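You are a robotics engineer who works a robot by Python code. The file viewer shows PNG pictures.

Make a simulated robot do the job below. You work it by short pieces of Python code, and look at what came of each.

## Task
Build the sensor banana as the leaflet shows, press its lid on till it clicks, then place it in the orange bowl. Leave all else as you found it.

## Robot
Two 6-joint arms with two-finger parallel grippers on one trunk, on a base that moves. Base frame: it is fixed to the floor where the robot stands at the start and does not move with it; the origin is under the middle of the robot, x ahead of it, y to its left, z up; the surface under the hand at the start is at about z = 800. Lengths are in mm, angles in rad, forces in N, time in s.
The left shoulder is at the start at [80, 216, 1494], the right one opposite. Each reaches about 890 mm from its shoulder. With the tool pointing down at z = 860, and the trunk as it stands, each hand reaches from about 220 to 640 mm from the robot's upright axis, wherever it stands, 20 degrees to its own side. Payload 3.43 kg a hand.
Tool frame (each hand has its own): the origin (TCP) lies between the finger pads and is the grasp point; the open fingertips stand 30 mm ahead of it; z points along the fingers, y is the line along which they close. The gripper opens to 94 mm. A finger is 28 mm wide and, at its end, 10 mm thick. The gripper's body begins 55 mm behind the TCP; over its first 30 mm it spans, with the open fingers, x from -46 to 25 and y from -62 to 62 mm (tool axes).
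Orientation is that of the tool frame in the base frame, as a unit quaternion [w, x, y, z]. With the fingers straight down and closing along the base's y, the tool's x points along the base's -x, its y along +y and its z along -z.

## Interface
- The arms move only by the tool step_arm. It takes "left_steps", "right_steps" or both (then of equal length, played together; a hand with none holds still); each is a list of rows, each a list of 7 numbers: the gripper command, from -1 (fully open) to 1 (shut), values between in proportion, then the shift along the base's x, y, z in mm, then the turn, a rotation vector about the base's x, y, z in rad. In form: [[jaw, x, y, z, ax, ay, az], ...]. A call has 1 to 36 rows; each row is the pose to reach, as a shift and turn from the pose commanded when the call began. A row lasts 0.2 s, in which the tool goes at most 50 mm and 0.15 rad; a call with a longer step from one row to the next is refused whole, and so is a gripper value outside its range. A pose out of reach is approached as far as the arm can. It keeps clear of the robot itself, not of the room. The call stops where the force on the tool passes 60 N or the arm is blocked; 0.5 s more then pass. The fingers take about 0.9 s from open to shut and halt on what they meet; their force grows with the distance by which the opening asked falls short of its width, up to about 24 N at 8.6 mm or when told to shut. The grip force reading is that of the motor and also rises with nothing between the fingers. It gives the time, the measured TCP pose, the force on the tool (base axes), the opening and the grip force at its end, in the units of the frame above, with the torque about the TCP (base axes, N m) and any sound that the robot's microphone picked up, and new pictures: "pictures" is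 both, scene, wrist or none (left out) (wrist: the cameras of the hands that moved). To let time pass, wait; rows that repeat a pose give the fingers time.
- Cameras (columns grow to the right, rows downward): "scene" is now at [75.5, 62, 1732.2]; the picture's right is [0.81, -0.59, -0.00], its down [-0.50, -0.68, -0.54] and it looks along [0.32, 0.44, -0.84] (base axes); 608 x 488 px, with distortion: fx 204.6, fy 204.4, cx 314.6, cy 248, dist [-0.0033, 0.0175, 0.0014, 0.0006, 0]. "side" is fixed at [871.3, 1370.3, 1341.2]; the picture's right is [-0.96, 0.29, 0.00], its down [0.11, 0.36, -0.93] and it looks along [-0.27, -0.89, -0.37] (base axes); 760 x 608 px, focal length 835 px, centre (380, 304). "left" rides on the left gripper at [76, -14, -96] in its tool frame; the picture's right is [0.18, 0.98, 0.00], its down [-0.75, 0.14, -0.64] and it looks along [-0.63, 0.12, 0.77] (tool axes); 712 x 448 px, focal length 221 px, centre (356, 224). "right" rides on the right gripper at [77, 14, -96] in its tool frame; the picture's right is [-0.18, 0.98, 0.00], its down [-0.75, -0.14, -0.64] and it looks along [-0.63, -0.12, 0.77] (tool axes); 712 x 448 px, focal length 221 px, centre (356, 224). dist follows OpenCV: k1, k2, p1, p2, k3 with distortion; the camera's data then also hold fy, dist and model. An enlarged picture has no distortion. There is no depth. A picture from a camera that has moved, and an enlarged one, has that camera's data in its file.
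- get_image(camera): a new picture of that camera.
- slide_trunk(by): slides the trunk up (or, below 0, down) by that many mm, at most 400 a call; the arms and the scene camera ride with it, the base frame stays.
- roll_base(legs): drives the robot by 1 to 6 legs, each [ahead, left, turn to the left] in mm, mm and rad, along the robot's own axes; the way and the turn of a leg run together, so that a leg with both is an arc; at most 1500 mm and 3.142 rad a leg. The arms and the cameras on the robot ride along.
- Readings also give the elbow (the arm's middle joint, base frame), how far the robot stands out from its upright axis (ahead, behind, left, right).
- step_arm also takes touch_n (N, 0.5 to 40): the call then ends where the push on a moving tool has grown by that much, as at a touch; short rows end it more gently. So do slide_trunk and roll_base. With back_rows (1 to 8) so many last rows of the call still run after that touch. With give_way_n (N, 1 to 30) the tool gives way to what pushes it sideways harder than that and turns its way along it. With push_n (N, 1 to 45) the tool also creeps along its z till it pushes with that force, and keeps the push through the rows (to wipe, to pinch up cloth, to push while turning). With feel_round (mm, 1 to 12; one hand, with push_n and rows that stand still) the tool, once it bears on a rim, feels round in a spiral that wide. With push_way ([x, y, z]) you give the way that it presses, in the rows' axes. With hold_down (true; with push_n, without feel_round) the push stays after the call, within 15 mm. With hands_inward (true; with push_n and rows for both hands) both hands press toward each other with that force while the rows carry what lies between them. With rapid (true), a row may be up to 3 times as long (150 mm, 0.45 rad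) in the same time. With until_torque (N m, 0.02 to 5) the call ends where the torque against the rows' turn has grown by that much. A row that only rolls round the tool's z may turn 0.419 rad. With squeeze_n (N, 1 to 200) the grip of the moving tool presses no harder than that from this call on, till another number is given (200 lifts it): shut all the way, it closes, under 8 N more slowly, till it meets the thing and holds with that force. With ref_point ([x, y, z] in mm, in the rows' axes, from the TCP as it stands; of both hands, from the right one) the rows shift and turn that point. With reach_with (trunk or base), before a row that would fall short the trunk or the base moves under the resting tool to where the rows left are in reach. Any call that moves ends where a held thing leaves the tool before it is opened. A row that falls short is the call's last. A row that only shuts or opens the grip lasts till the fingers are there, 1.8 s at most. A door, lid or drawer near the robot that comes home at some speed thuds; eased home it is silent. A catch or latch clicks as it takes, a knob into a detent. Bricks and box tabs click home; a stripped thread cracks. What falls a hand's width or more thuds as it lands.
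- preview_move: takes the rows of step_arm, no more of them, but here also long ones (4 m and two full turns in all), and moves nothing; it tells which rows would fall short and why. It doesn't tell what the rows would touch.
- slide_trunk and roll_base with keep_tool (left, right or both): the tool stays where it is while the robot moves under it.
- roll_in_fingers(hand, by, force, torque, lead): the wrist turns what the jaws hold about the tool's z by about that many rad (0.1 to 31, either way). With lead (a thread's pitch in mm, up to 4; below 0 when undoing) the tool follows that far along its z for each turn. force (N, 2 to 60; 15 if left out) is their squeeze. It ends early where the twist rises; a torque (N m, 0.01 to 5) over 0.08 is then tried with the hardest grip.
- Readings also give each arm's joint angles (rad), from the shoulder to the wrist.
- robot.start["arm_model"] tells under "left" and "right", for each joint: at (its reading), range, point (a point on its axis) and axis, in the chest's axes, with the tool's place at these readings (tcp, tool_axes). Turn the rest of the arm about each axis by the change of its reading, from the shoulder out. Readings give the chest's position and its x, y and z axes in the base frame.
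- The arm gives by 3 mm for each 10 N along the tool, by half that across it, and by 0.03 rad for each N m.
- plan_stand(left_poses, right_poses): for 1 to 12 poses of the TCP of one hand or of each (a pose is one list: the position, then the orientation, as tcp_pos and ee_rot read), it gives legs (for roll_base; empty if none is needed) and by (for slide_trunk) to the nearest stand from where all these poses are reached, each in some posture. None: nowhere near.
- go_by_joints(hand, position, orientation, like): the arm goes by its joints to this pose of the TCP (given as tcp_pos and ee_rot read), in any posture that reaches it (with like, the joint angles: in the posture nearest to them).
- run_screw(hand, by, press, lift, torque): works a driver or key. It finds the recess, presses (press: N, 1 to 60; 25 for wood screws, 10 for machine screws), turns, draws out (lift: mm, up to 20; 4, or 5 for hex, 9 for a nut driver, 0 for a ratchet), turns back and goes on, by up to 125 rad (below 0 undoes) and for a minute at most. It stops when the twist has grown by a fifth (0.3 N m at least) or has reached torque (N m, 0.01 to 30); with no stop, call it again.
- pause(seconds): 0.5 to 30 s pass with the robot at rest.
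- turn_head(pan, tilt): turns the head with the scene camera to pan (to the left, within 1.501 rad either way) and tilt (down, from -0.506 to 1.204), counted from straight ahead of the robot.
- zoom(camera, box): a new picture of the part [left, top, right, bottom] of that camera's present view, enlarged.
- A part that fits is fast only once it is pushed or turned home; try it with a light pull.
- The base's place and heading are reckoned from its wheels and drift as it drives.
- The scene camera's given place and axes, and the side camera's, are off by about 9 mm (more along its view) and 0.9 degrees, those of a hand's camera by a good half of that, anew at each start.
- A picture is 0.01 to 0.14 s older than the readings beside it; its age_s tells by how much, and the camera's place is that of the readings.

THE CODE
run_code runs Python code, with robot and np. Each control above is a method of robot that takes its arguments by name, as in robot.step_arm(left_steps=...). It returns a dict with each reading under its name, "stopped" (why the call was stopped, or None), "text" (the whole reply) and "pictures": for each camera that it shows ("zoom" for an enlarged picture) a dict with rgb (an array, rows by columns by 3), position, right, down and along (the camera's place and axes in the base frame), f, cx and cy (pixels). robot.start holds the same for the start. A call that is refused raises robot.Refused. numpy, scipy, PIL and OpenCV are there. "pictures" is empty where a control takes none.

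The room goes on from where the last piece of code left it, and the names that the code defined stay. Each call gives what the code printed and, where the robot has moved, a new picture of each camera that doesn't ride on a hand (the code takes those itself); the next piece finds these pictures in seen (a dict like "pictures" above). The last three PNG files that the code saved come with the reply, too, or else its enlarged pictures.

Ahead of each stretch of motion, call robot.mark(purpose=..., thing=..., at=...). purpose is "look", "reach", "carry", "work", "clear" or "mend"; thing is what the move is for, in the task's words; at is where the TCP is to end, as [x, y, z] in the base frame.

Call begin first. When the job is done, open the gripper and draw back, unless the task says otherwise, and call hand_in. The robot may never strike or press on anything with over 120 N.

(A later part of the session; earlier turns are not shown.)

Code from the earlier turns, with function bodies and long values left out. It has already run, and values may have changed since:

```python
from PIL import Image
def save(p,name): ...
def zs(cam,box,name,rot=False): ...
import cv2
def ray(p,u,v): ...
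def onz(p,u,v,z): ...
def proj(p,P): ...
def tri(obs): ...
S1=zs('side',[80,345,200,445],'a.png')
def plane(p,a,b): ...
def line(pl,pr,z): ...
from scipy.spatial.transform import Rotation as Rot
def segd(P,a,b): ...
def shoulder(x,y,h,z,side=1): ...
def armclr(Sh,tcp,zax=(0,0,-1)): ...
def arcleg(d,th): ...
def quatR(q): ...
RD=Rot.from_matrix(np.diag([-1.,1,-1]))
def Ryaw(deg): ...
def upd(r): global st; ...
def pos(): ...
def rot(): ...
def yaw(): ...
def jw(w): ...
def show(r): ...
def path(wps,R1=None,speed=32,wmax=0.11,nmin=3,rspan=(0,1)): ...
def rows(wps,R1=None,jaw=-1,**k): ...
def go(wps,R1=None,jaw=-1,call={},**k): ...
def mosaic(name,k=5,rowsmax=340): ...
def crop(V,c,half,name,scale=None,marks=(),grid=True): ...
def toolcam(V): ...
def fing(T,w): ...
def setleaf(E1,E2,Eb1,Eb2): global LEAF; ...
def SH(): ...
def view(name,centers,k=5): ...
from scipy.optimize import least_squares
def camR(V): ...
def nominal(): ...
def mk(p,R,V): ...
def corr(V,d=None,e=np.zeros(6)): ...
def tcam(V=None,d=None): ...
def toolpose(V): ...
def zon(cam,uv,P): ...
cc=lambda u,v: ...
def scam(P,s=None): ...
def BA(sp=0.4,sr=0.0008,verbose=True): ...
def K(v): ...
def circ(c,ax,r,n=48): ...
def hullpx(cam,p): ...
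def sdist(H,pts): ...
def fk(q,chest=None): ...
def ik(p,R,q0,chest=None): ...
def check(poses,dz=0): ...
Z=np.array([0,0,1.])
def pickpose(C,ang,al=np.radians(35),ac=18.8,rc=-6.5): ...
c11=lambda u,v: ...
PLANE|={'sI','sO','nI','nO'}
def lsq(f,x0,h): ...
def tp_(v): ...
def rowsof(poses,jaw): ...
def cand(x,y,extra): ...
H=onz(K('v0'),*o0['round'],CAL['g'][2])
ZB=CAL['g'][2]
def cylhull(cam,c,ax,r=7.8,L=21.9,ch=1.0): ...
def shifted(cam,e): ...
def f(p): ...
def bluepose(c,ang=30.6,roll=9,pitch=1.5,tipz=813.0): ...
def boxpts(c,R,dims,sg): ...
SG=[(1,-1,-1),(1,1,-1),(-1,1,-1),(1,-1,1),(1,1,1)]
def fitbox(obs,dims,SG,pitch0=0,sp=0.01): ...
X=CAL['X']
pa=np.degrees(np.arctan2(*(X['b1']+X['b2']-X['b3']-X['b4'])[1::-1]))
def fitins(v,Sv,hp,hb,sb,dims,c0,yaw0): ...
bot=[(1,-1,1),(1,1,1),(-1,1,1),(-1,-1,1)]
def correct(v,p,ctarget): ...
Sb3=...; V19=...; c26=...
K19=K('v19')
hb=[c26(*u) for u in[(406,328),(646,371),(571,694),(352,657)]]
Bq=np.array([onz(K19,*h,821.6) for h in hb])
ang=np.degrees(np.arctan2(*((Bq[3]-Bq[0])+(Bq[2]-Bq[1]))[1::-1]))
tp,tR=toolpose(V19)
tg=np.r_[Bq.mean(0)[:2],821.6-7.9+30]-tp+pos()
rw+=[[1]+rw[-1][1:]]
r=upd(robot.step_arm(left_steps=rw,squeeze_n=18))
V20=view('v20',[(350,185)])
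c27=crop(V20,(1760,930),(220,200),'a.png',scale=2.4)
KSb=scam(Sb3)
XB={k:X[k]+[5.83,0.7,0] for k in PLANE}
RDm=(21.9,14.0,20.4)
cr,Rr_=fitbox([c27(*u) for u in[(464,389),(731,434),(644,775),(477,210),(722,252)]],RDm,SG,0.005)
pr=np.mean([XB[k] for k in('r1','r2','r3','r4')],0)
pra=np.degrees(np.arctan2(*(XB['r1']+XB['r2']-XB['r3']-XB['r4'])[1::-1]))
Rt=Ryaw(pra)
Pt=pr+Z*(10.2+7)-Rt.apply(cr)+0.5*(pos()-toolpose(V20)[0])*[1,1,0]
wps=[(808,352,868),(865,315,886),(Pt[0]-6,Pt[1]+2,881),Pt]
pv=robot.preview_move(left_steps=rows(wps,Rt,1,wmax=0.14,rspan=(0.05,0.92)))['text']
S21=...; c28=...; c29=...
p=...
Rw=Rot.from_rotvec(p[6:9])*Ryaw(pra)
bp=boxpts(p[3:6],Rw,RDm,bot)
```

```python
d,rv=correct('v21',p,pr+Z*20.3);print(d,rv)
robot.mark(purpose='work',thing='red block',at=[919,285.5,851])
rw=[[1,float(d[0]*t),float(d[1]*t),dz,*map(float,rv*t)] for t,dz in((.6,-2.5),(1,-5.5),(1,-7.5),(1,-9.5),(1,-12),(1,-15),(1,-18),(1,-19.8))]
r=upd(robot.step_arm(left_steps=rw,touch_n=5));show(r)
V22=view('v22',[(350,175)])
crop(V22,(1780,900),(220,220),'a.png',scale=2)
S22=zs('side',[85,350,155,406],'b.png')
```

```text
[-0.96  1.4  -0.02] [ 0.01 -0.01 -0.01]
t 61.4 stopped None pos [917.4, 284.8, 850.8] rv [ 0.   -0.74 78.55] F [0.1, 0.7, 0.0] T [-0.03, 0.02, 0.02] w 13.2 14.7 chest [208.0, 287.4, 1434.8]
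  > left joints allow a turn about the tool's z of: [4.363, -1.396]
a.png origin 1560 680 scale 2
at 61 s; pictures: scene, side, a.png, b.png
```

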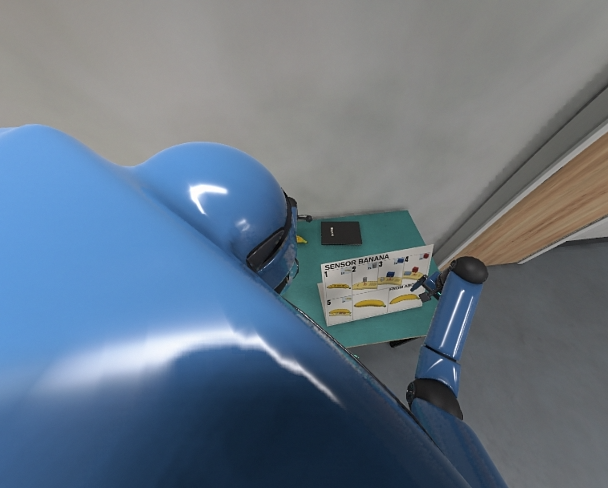

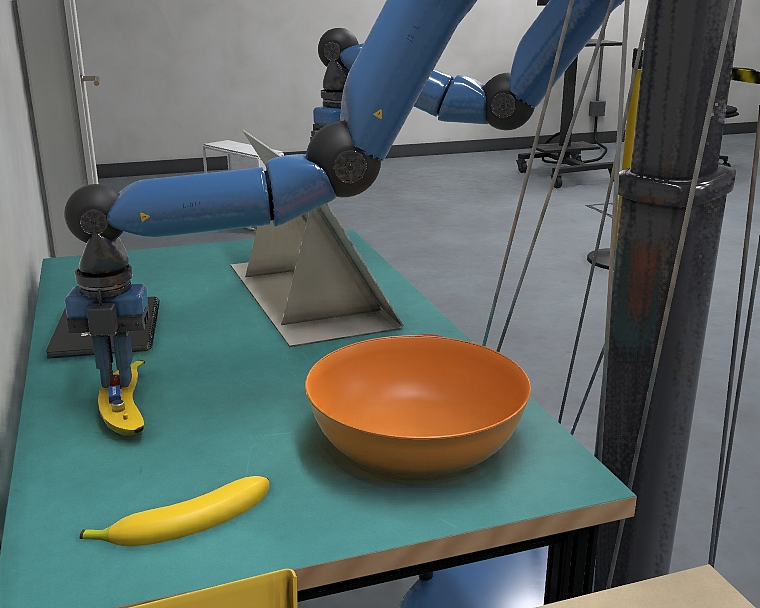

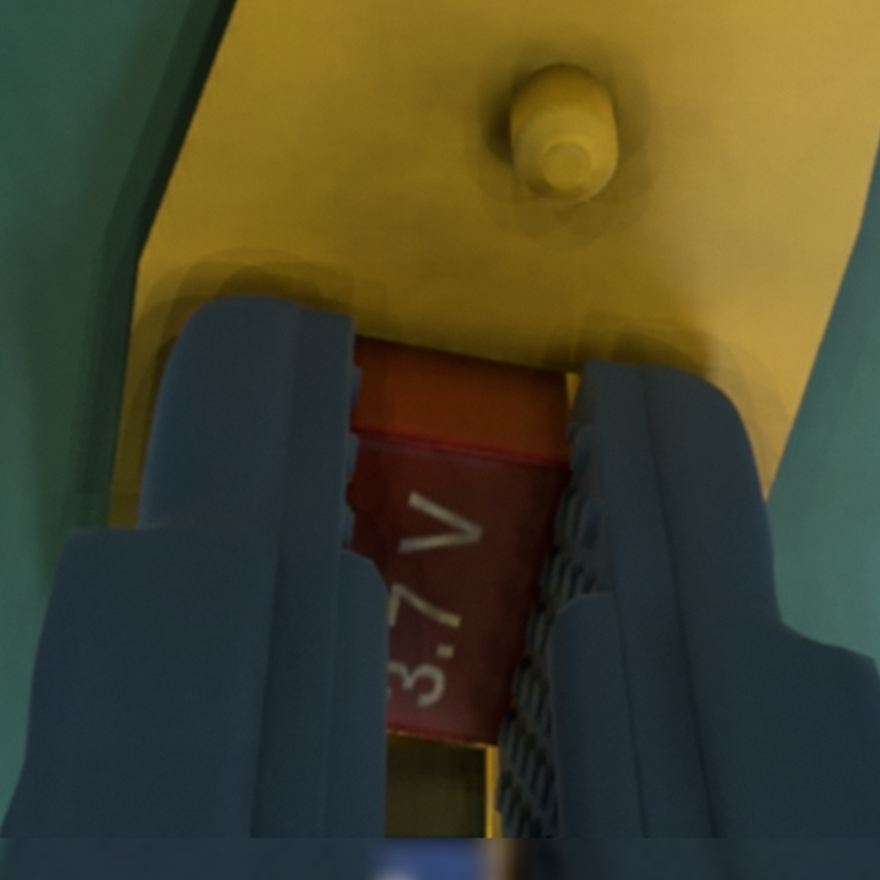

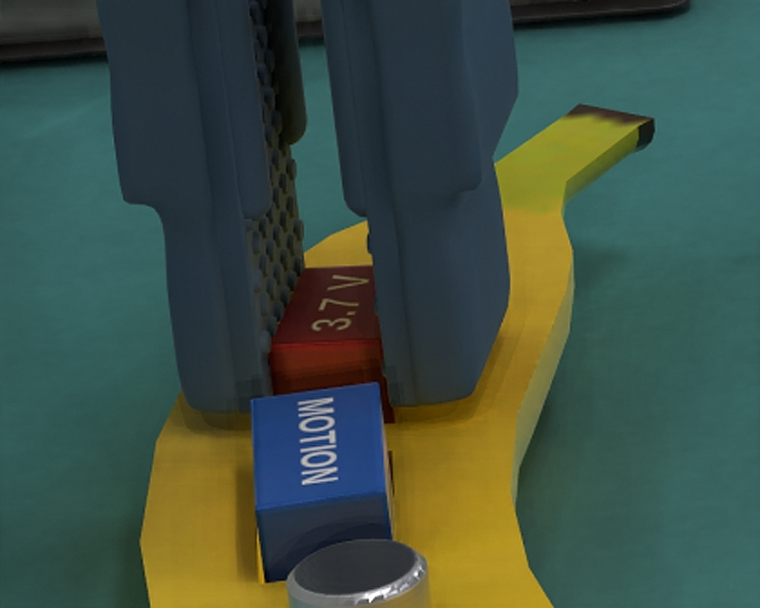

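```python
def rect(cam,z,x0,x1,y0,y1,s=5,img=None):
    xs=x0+(np.arange(int((x1-x0)*s))+.5)/s;ys=y1-(np.arange(int((y1-y0)*s))+.5)/s
    G=np.stack([*np.meshgrid(xs,ys),np.full((len(ys),len(xs)),z)],-1);q=(proj(cam,G)-0.5).astype(np.float32)
    return cv2.remap(cam['rgb'] if img is None else img,q[...,0],q[...,1],cv2.INTER_LINEAR)
ims=[rect(K(v),ZB,865,945,200,440) for v in('v0','v3')]+[rect(scam(S1),ZB,865,945,200,440),rect(shifted(K('v11'),np.array([1.16,-.22,-.68])),ZB,865,945,200,440)]
Image.fromarray(np.hstack(ims)).save('a.png')
SL=zs('side',[70,440,290,580],'b.png')
Image.fromarray(rect(scam(SL),800.5,740,990,520,640,4)).save('c.png')
```

```text
at 61 s; pictures: a.png, b.png, c.png
```

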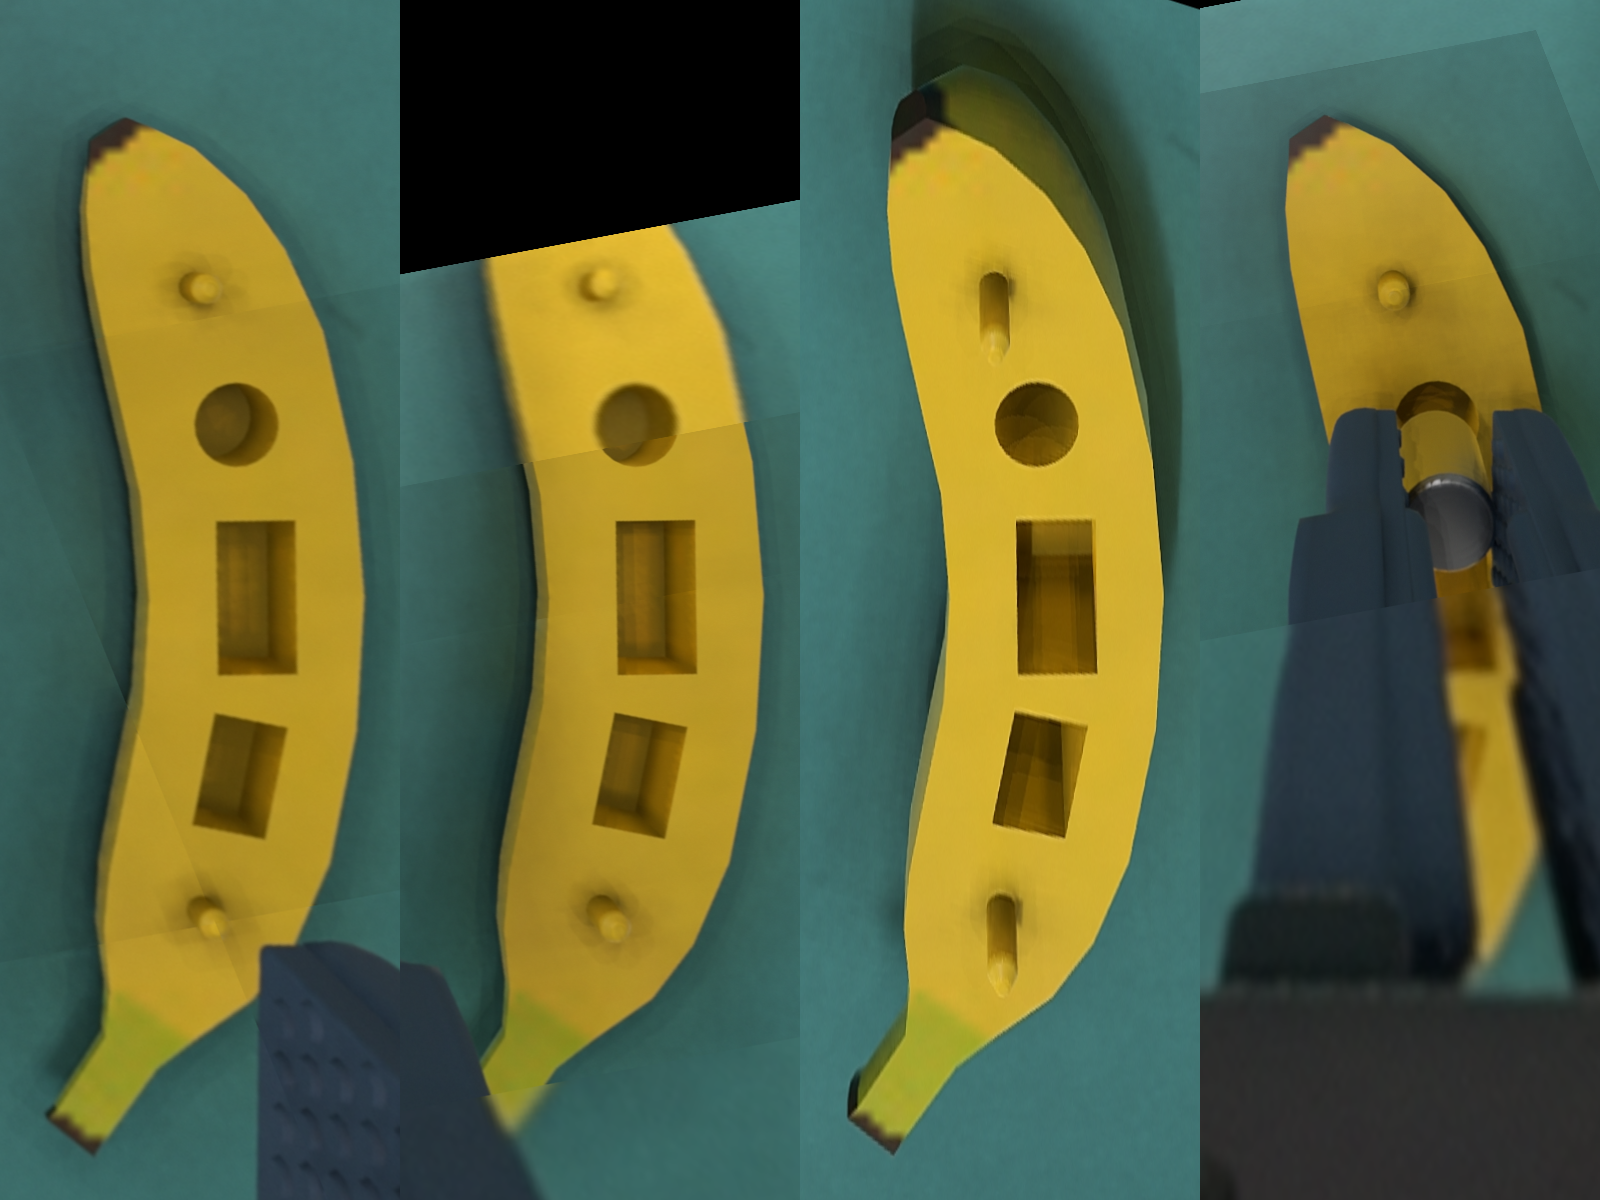

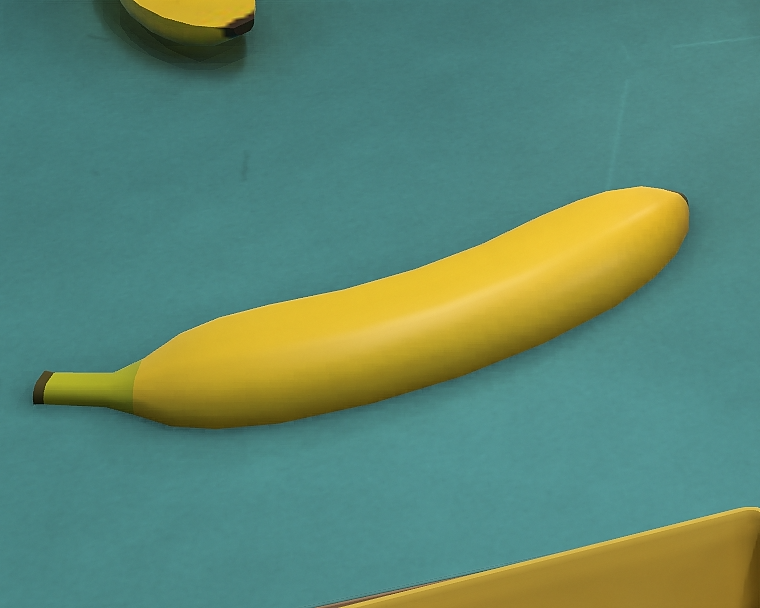

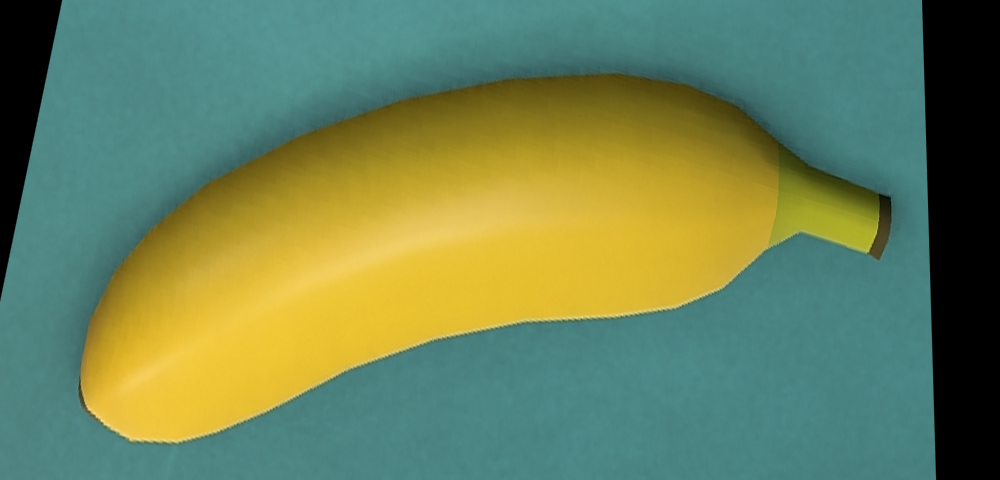

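```python
outer=[(126,117),(194,147),(246,193),(286,250),(323,329),(353,462),(364,597),(357,730),(330,861),(294,942),(254,997),(158,1069),(101,1141),(94,1156)]
inner=[(48,1118),(56,1105),(106,1033),(109,990),(104,930),(109,855),(140,702),(148,597),(141,492),(105,338),(92,270),(87,208),(90,140)]
OUT=np.array([(865+u/5,440-v/5) for u,v in outer+inner])
pc0=np.mean([X[k] for k in('b1','b2','b3','b4')],0)[:2]
R2=lambda a:np.array([[np.cos(a),-np.sin(a)],[np.sin(a),np.cos(a)]])
MOD=(OUT-pc0)@R2(np.radians(pa-90))   # banana frame: +y to the tip, +x to the convex side
def place(x,y,a,z): q=MOD@R2(a).T+[x,y];return np.c_[q,np.full(len(q),z)]
lp=np.array([(740+u/4,640-v/4) for u,v in[(891,197),(810,166),(740,105),(690,85),(620,73),(512,79),(408,99),(303,135),(207,184)]])
idx=[13,11,10,9,8,7,6,5,4]
s=least_squares(lambda p:(place(*p,0)[idx,:2]-lp).ravel(),[850,595,np.radians(100)]);LID=s.x;print(LID[:2],np.degrees(LID[2]),s.fun)
m=cv2.moments(MOD.astype(np.float32));print('centroid',m['m10']/m['m00'],m['m01']/m['m00'])
psi=np.degrees(LID[2])-90
wps=[(917,288,885),(890,430,925),(LID[0]-14,LID[1]-3,900)]
P,RV=path(wps,Ryaw(psi),speed=40,rspan=(0.08,0.95));check([(p_,Rot.from_rotvec(r_)*rot()) for p_,r_ in zip(P,RV)][::3]+[(np.r_[LID[:2],831],Ryaw(psi))])
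print(robot.preview_move(left_steps=rows(wps,Ryaw(psi),jw(70),speed=40,rspan=(0.08,0.95)))['text'])
```

```text
[847.08 594.4 ] 105.15959375879434 [ 0.61 -0.25  0.84  0.11 -0.35 -0.09 -0.49 -0.06 -0.46 -0.08 -0.19  0.18 -0.31 -0.03  0.32  0.17  0.03  0.04]
centroid -7.7571148735919015 -1.8511500060741943
[917. 285. 867.] q [ 0.97  0.37  1.2  -0.01 -1.56  1.45] err 0.0 L 603 leaf 82 tips 837.1 body 922 cam [915. 207. 963.] W [ 915.  284. 1072.]
[913. 313. 904.] q [ 1.03  0.34  1.35 -0.01 -1.69  1.22] err 0.0 L 577 leaf 93 tips 873.8 body 958 cam [897. 236. 999.] W [ 911.  312. 1109.]
[895. 409. 924.] q [ 1.24  0.32  1.46 -0.   -1.76  0.71] err 0.0 L 558 leaf 130 tips 894.0 body 979 cam [ 857.  341. 1020.] W [ 894.  408. 1129.]
[872. 493. 922.] q [ 1.42  0.32  1.45  0.   -1.76  0.21] err 0.0 L 560 leaf 158 tips 892.4 body 977 cam [ 815.  440. 1018.] W [ 871.  493. 1127.]
[846. 561. 910.] q [ 1.58  0.34  1.38  0.   -1.72 -0.21] err 0.0 L 572 leaf 182 tips 880.1 body 965 cam [ 778.  524. 1006.] W [ 846.  561. 1115.]
[847. 594. 831.] q [ 1.64  0.43  0.99  0.   -1.42 -0.32] err 0.0 L 634 leaf 205 tips 801.0 body 886 cam [777. 561. 927.] W [ 847.  594. 1036.]
every row is in reach
at 61 s; pictures: scene, side
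```

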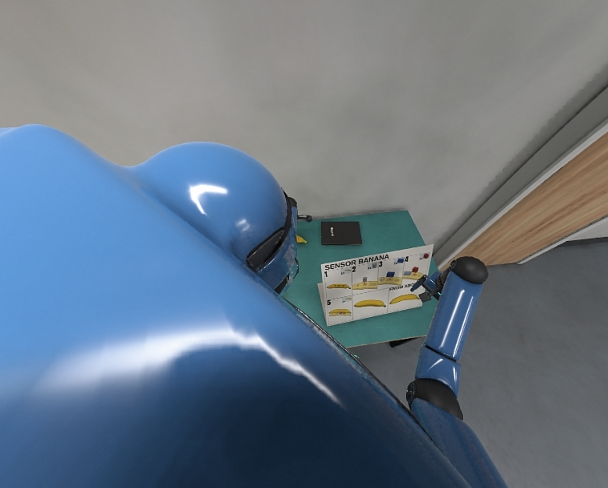

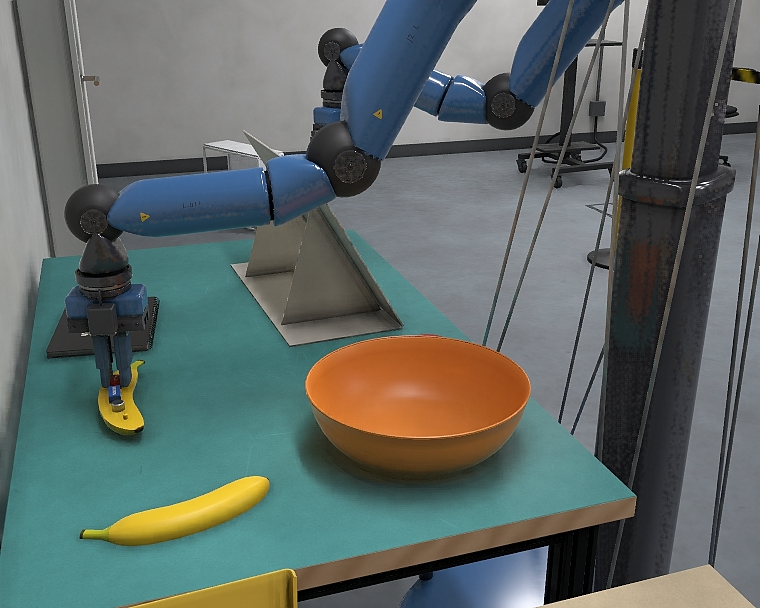

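```python
robot.mark(purpose='clear',thing='red block',at=[917,288,885])
r=upd(robot.step_arm(left_steps=[[jw(26),0,0,0.3,0,0,0]]));show(r)
robot.mark(purpose='reach',thing='lid',at=[float(LID[0]),float(LID[1]),831])
go(wps,Ryaw(psi),jaw=jw(70),speed=40,rspan=(0.08,0.95))
V23=view('v23',[(350,45),(350,130),(350,215)])
c30=crop(V23,(1750,680),(400,680),'a.png',scale=1.0,marks=[proj(K('v23'),place(*LID,800.5))])
Sb4=zs('side',[85,355,165,419],'b.png')
Sb5=zs('side',[85,385,165,449],'c.png')
```

```text
t 62.2 stopped None pos [917.5, 284.6, 851.2] rv [ 0.   -0.74 78.55] F [0.2, -0.1, -0.2] T [0.05, 0.01, -0.01] w 26.2 0.0 chest [207.9, 287.4, 1434.8]
  > left joints allow a turn about the tool's z of: [4.363, -1.396]
t 65.7 stopped None pos [833.4, 592.0, 901.6] rv [ 0.    0.46 15.51] F [0.4, -0.6, -0.3] T [0.0, 0.0, -0.02] w 69.8 0.1 chest [207.8, 287.8, 1434.8]
  > left joints allow a turn about the tool's z of: [2.618, -3.316]
a.png origin 1350 0 scale 1.0
at 66 s; pictures: scene, side, a.png, b.png, c.png
```

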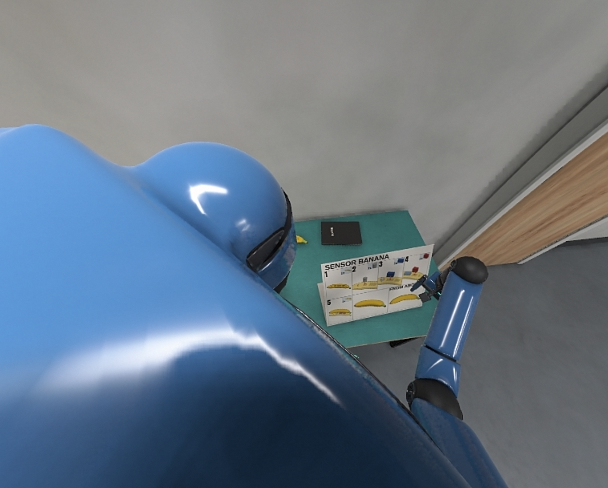

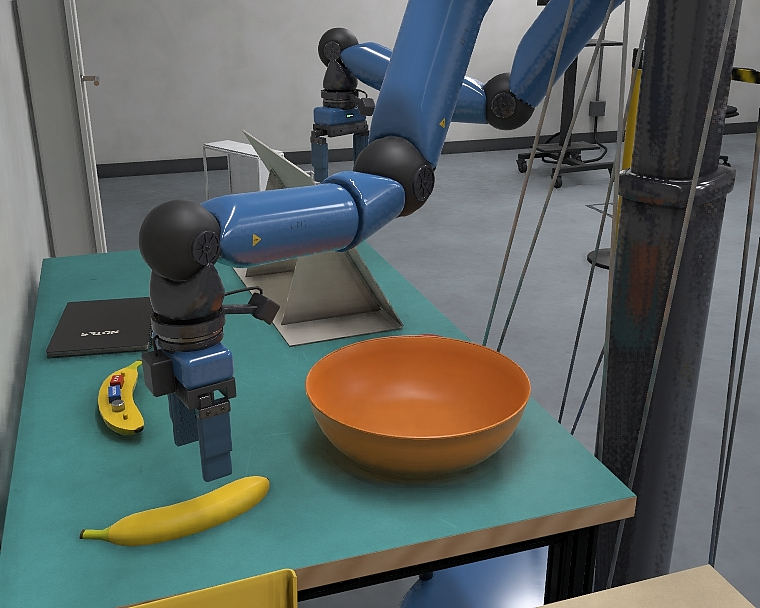

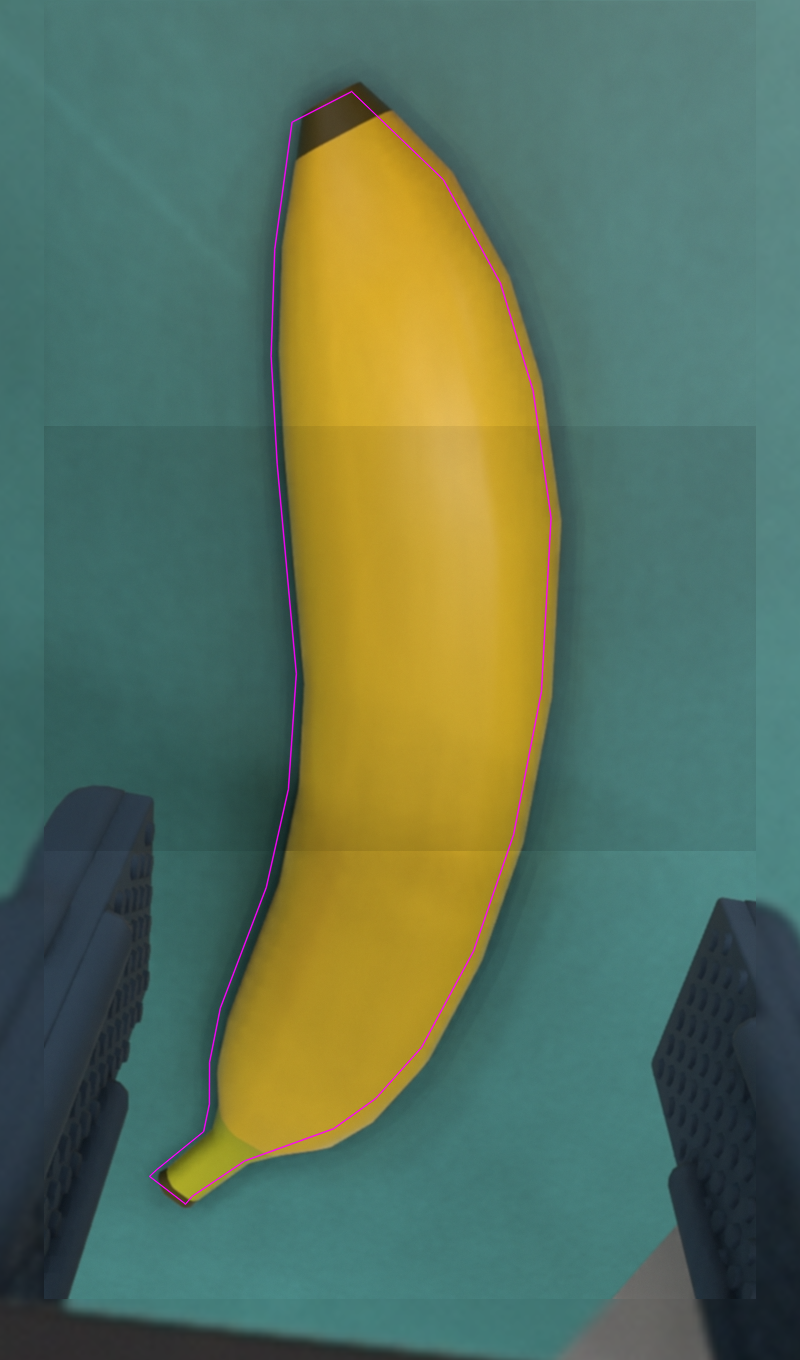

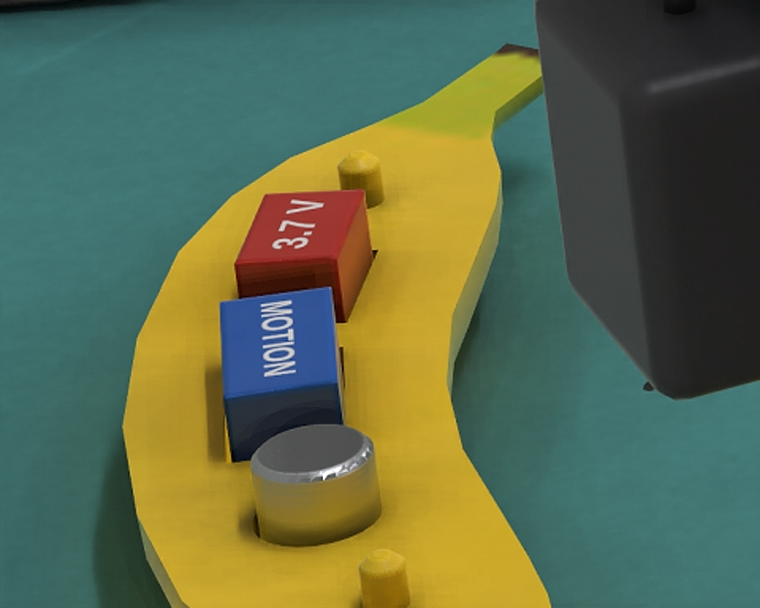

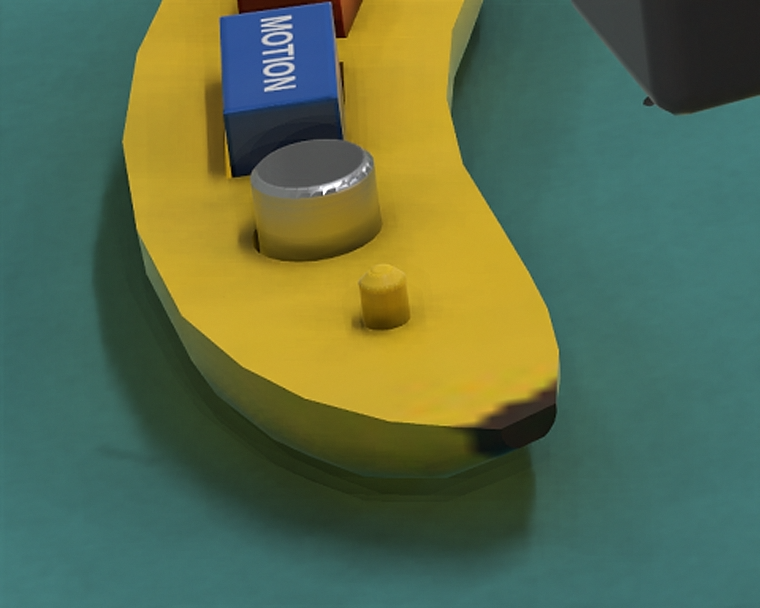

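```python
K23=K('v23')
vi={0:(360,81),1:(453,171),2:(510,276),3:(542,382),4:(561,517),5:(551,697),6:(522,847),13:(190,1206),14:(158,1178),26:(303,115),25:(283,243),24:(279,350),22:(304,680)}
def f(p): return np.ravel([proj(K23,place(*p[:3],p[3])[i])-c30(*uv) for i,uv in vi.items()])
s=least_squares(f,[*LID,800.5]);print(s.x,np.degrees(s.x[2]),s.fun)
s=least_squares(lambda p:f([*p,800.5]),LID);LID=s.x;print(s.x,np.degrees(s.x[2]),s.fun)
KSb=scam(Sb4)
for k,uv in dict(r3=(378,251),b1=(232,462),r2=(347,322),b3=(343,347),nI=(495,112),sO=(506,43)).items(): print(k,onz(KSb,*uv,ZB)-X[k])
dB=np.array([5.8,0.7,0])
def hgt(uv,P): # height at which the ray passes the known y
    o,d=ray(KSb,*uv);q=o+d*(P[1]-o[1])/d[1];return q[2]-ZB,q[0]-P[0]
print('blue',hgt((227,398),X['b1']+dB+[0,-.4,0]),hgt((331,287),X['b3']+dB+[0,.4,0]),'red',hgt((236,263),X['r1']+dB+[0,-.4,0]),hgt((365,190),X['r3']+dB+[0,.4,0]),'cyl',hgt((313,449),H+dB))
print(toolpose(V23)[0],pos())
```

```text
[845.75 595.43   1.84 803.35] 105.26545376295556 [ 0.77  1.24  0.83  1.07  1.68  1.59  2.41  5.13  1.13 -0.71  0.63 -4.38  0.88 -9.64  0.26  4.34 -4.08  4.55 -3.04 -1.25 -0.87  0.38 -0.8   2.33
 -0.84 -4.96]
[845.99 595.47   1.84] 105.24158870503484 [  1.51   5.5    0.06   3.8    0.04   2.65   0.35   4.6   -1.08  -2.93  -1.32  -8.54  -0.65 -15.08   1.76  -3.15  -2.22  -2.88  -1.34   2.4    0.96
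   1.85   0.97   2.15   0.24  -9.06]
r3 [4.7  1.04 0.02]
b1 [ 4.95  0.09 -0.03]
r2 [ 5.04  0.3  -0.05]
b3 [5.07 0.53 0.02]
nI [ 4.49  0.91 -0.01]
sO [4.05 0.52 0.01]
blue (np.float64(9.797450853622081), np.float64(-1.3178830945814752)) (np.float64(9.72867989563349), np.float64(-0.1814614086661095)) red (np.float64(9.960760335430678), np.float64(-1.5537643285672402)) (np.float64(9.850679844293381), np.float64(-0.37793001909687973)) cyl (np.float64(10.271125722518718), np.float64(-0.600992461460919))
[833.46 592.05 900.7 ] [833.4 592.  901.6]
at 66 s; pictures: none, as the robot has not moved
```

```python
psi=np.degrees(LID[2])-90
tg=np.r_[LID[:2],838.0]+(pos()-toolpose(V23)[0])*[1,1,0]
go([tg+[-2,-.5,22],tg],Ryaw(psi),jaw=jw(60),speed=26)
r=upd(robot.step_arm(left_steps=[[jw(60),0,0,dz,0,0,0] for dz in(-3,-5,-6.5,-7.5,-8.5,-9.3)],touch_n=2));show(r)
V24=view('v24',[(350,45),(350,130),(350,215)])
c31=crop(V24,(1780,600),(400,600),'a.png',scale=1.0,marks=[proj(K('v24'),place(*LID,800.5))])
zs('side',[150,460,260,548],'b.png')
```

```text
t 66.9 stopped None pos [845.4, 595.0, 837.2] rv [ 0.11 -0.46 14.95] F [0.5, 1.0, -0.5] T [0.01, 0.01, -0.01] w 60.1 0.1 chest [207.9, 287.6, 1434.9]
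  > left joints allow a turn about the tool's z of: [2.618, -3.316]
t 68.5 stopped stopped in row 5 (left hand): the force on the tool changed by as much as was asked; the commanded pose now lies on the row's line, as far along as the tool got pos [846.3, 594.7, 829.6] rv [ 0.11 -0.46 14.95] F [-0.7, 0.2, 0.2] T [-0.03, 0.02, 0.0] w 60.0 0.1 chest [207.7, 287.5, 1434.8]
  > left joints allow a turn about the tool's z of: [2.618, -3.316]
  > stopped in row 5 (left hand): the force on the tool changed by as much as was asked; the commanded pose now lies on the row's line, as far along as the tool got
a.png origin 1380 0 scale 1.0
at 68 s; pictures: scene, side, a.png, b.png
```

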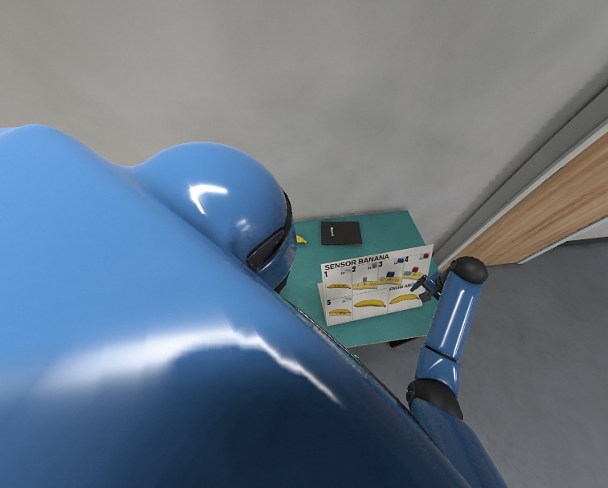

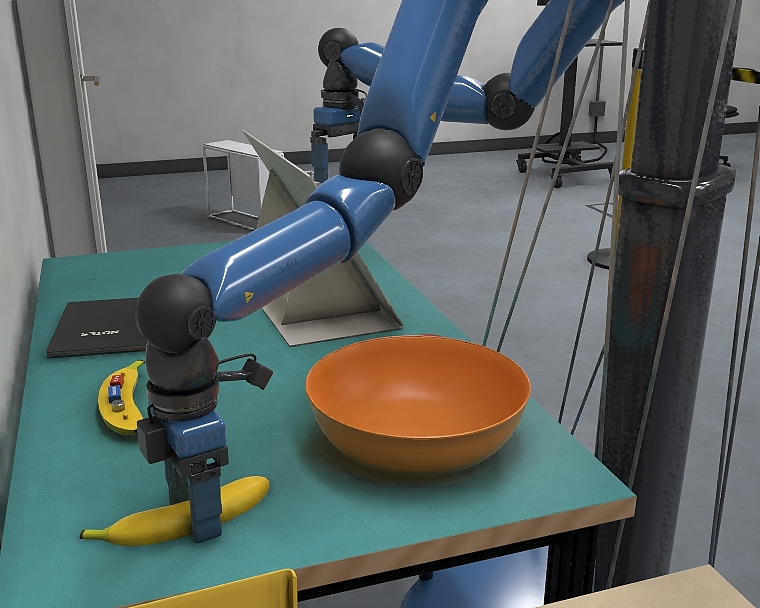

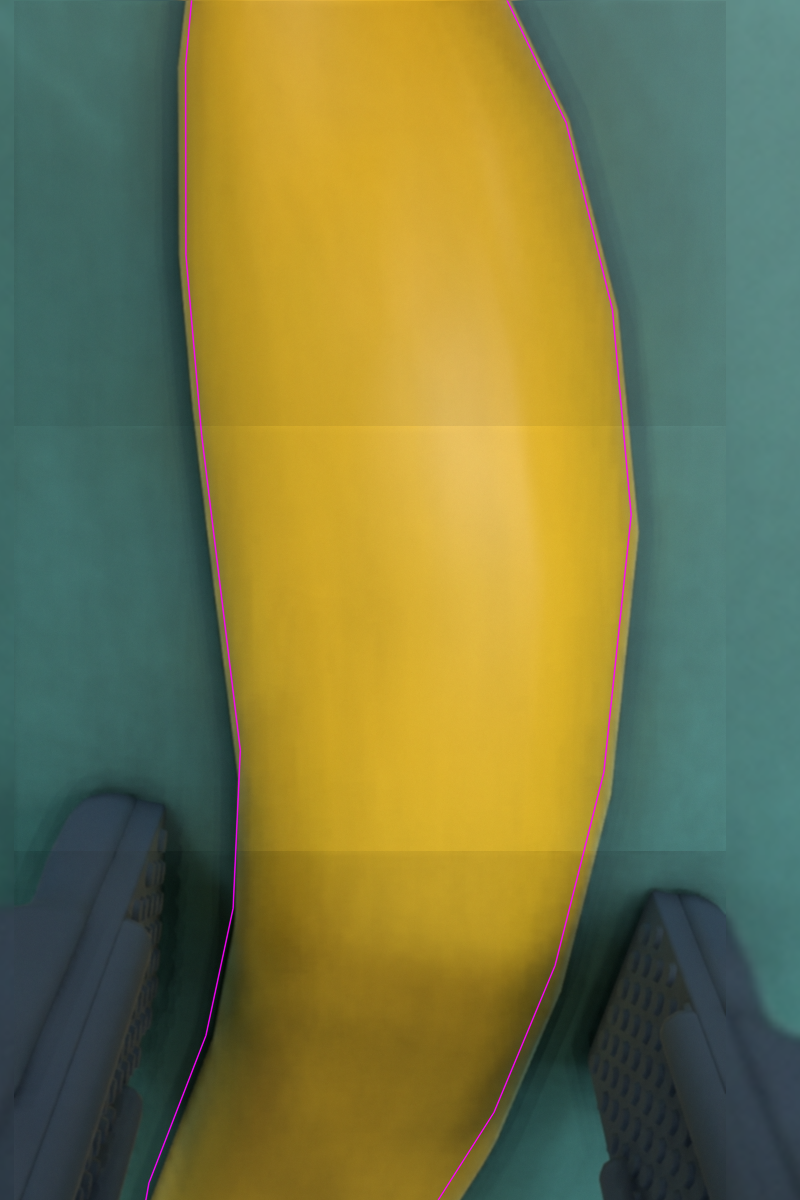

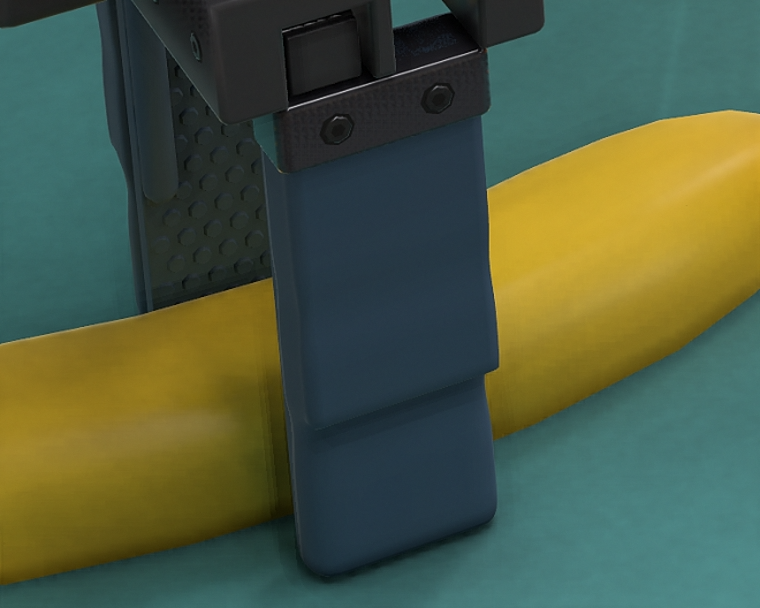

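```python
r=upd(robot.step_arm(left_steps=[[jw(54),0,0,0.5,0,0,0],[1,0,0,0.5,0,0,0]],squeeze_n=13));show(r)
V25=view('v25',[(350,45),(350,130),(350,215)])
c32=crop(V25,(1780,600),(400,600),'a.png',scale=1.0,marks=[proj(K('v25'),place(*LID,803.5))])
SL2=zs('side',[70,440,290,580],'b.png')
```

```text
t 70.0 stopped None pos [846.2, 594.5, 829.8] rv [ 0.11 -0.46 14.95] F [-0.5, -0.1, 0.1] T [0.0, 0.01, 0.01] w 43.8 12.1 chest [207.9, 287.5, 1434.8]
  > left joints allow a turn about the tool's z of: [2.618, -3.316]
a.png origin 1380 0 scale 1.0
at 70 s; pictures: scene, side, a.png, b.png
```

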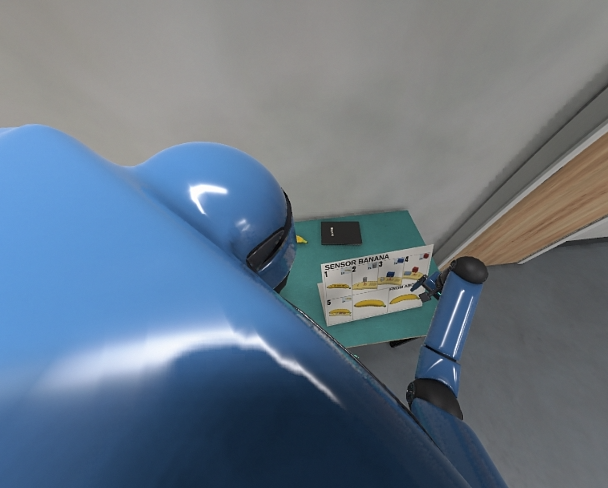

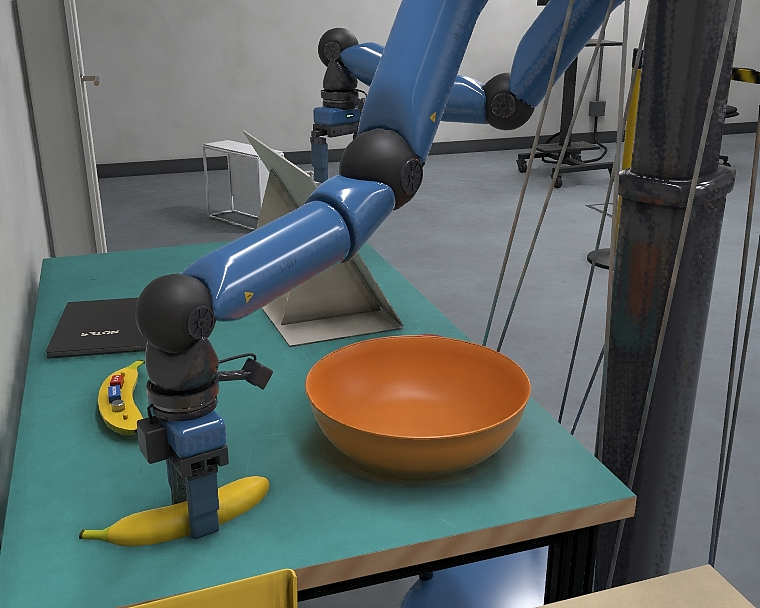

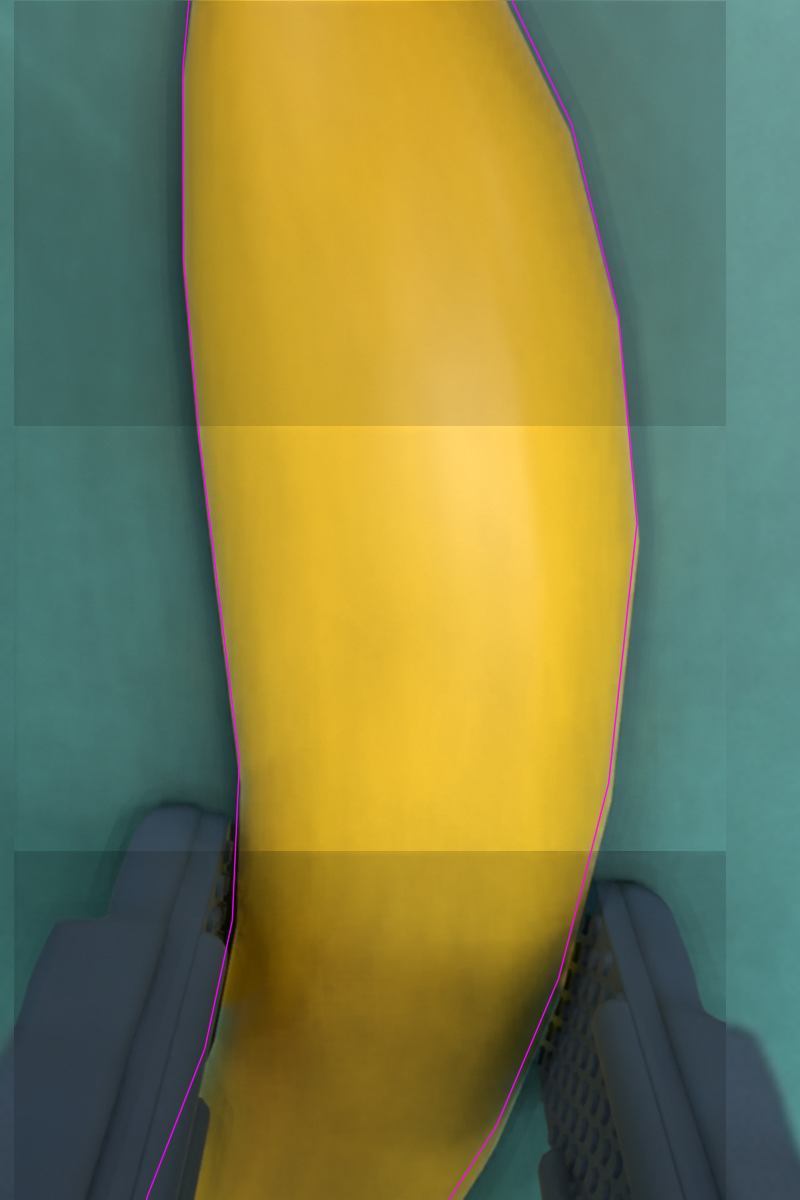

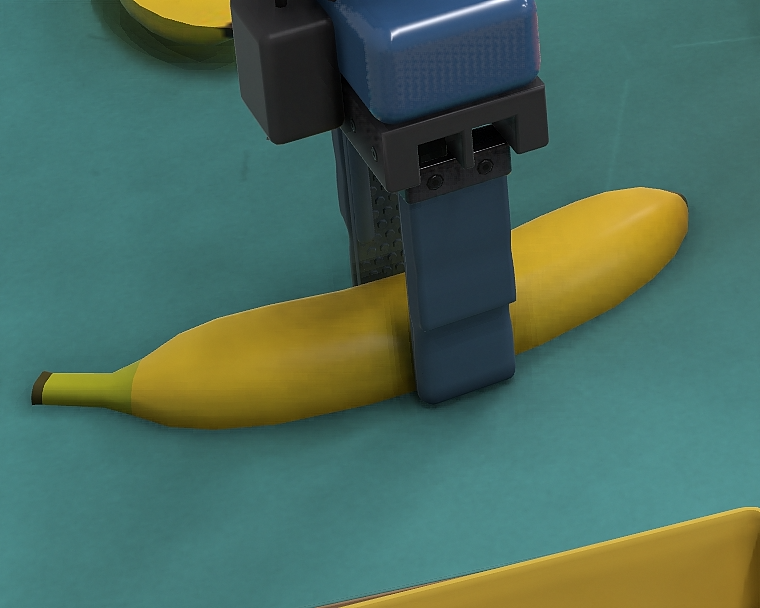

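```python
robot.mark(purpose='carry',thing='lid',at=[921,321,850])
r=upd(robot.step_arm(left_steps=[[1,0,0,3,0,0,0],[1,0,0,7,0,0,0]]));show(r)
V26=view('v26',[(350,45),(350,130),(350,215)])
a=V25['rgb'][0:1200,1380:2180];b=V26['rgb'][0:1200,1380:2180]
def ymask(im):
    f=im.astype(np.float32);return (f[...,0]-f[...,2])/(f.sum(-1)+1)
Image.fromarray(np.dstack([np.clip(ymask(a)*900+128,0,255),np.clip(ymask(b)*900+128,0,255),np.clip(ymask(b)*900+128,0,255)]).astype(np.uint8)).save('a.png')
SL3=zs('side',[70,440,290,580],'b.png')
```

```text
t 70.8 stopped None pos [845.5, 595.4, 836.8] rv [ 0.11 -0.46 14.95] F [-0.1, -0.2, 0.4] T [0.03, 0.0, 0.01] w 43.8 11.3 chest [207.9, 287.5, 1434.8]
  > left joints allow a turn about the tool's z of: [2.618, -3.316]
at 71 s; pictures: scene, side, a.png, b.png
```

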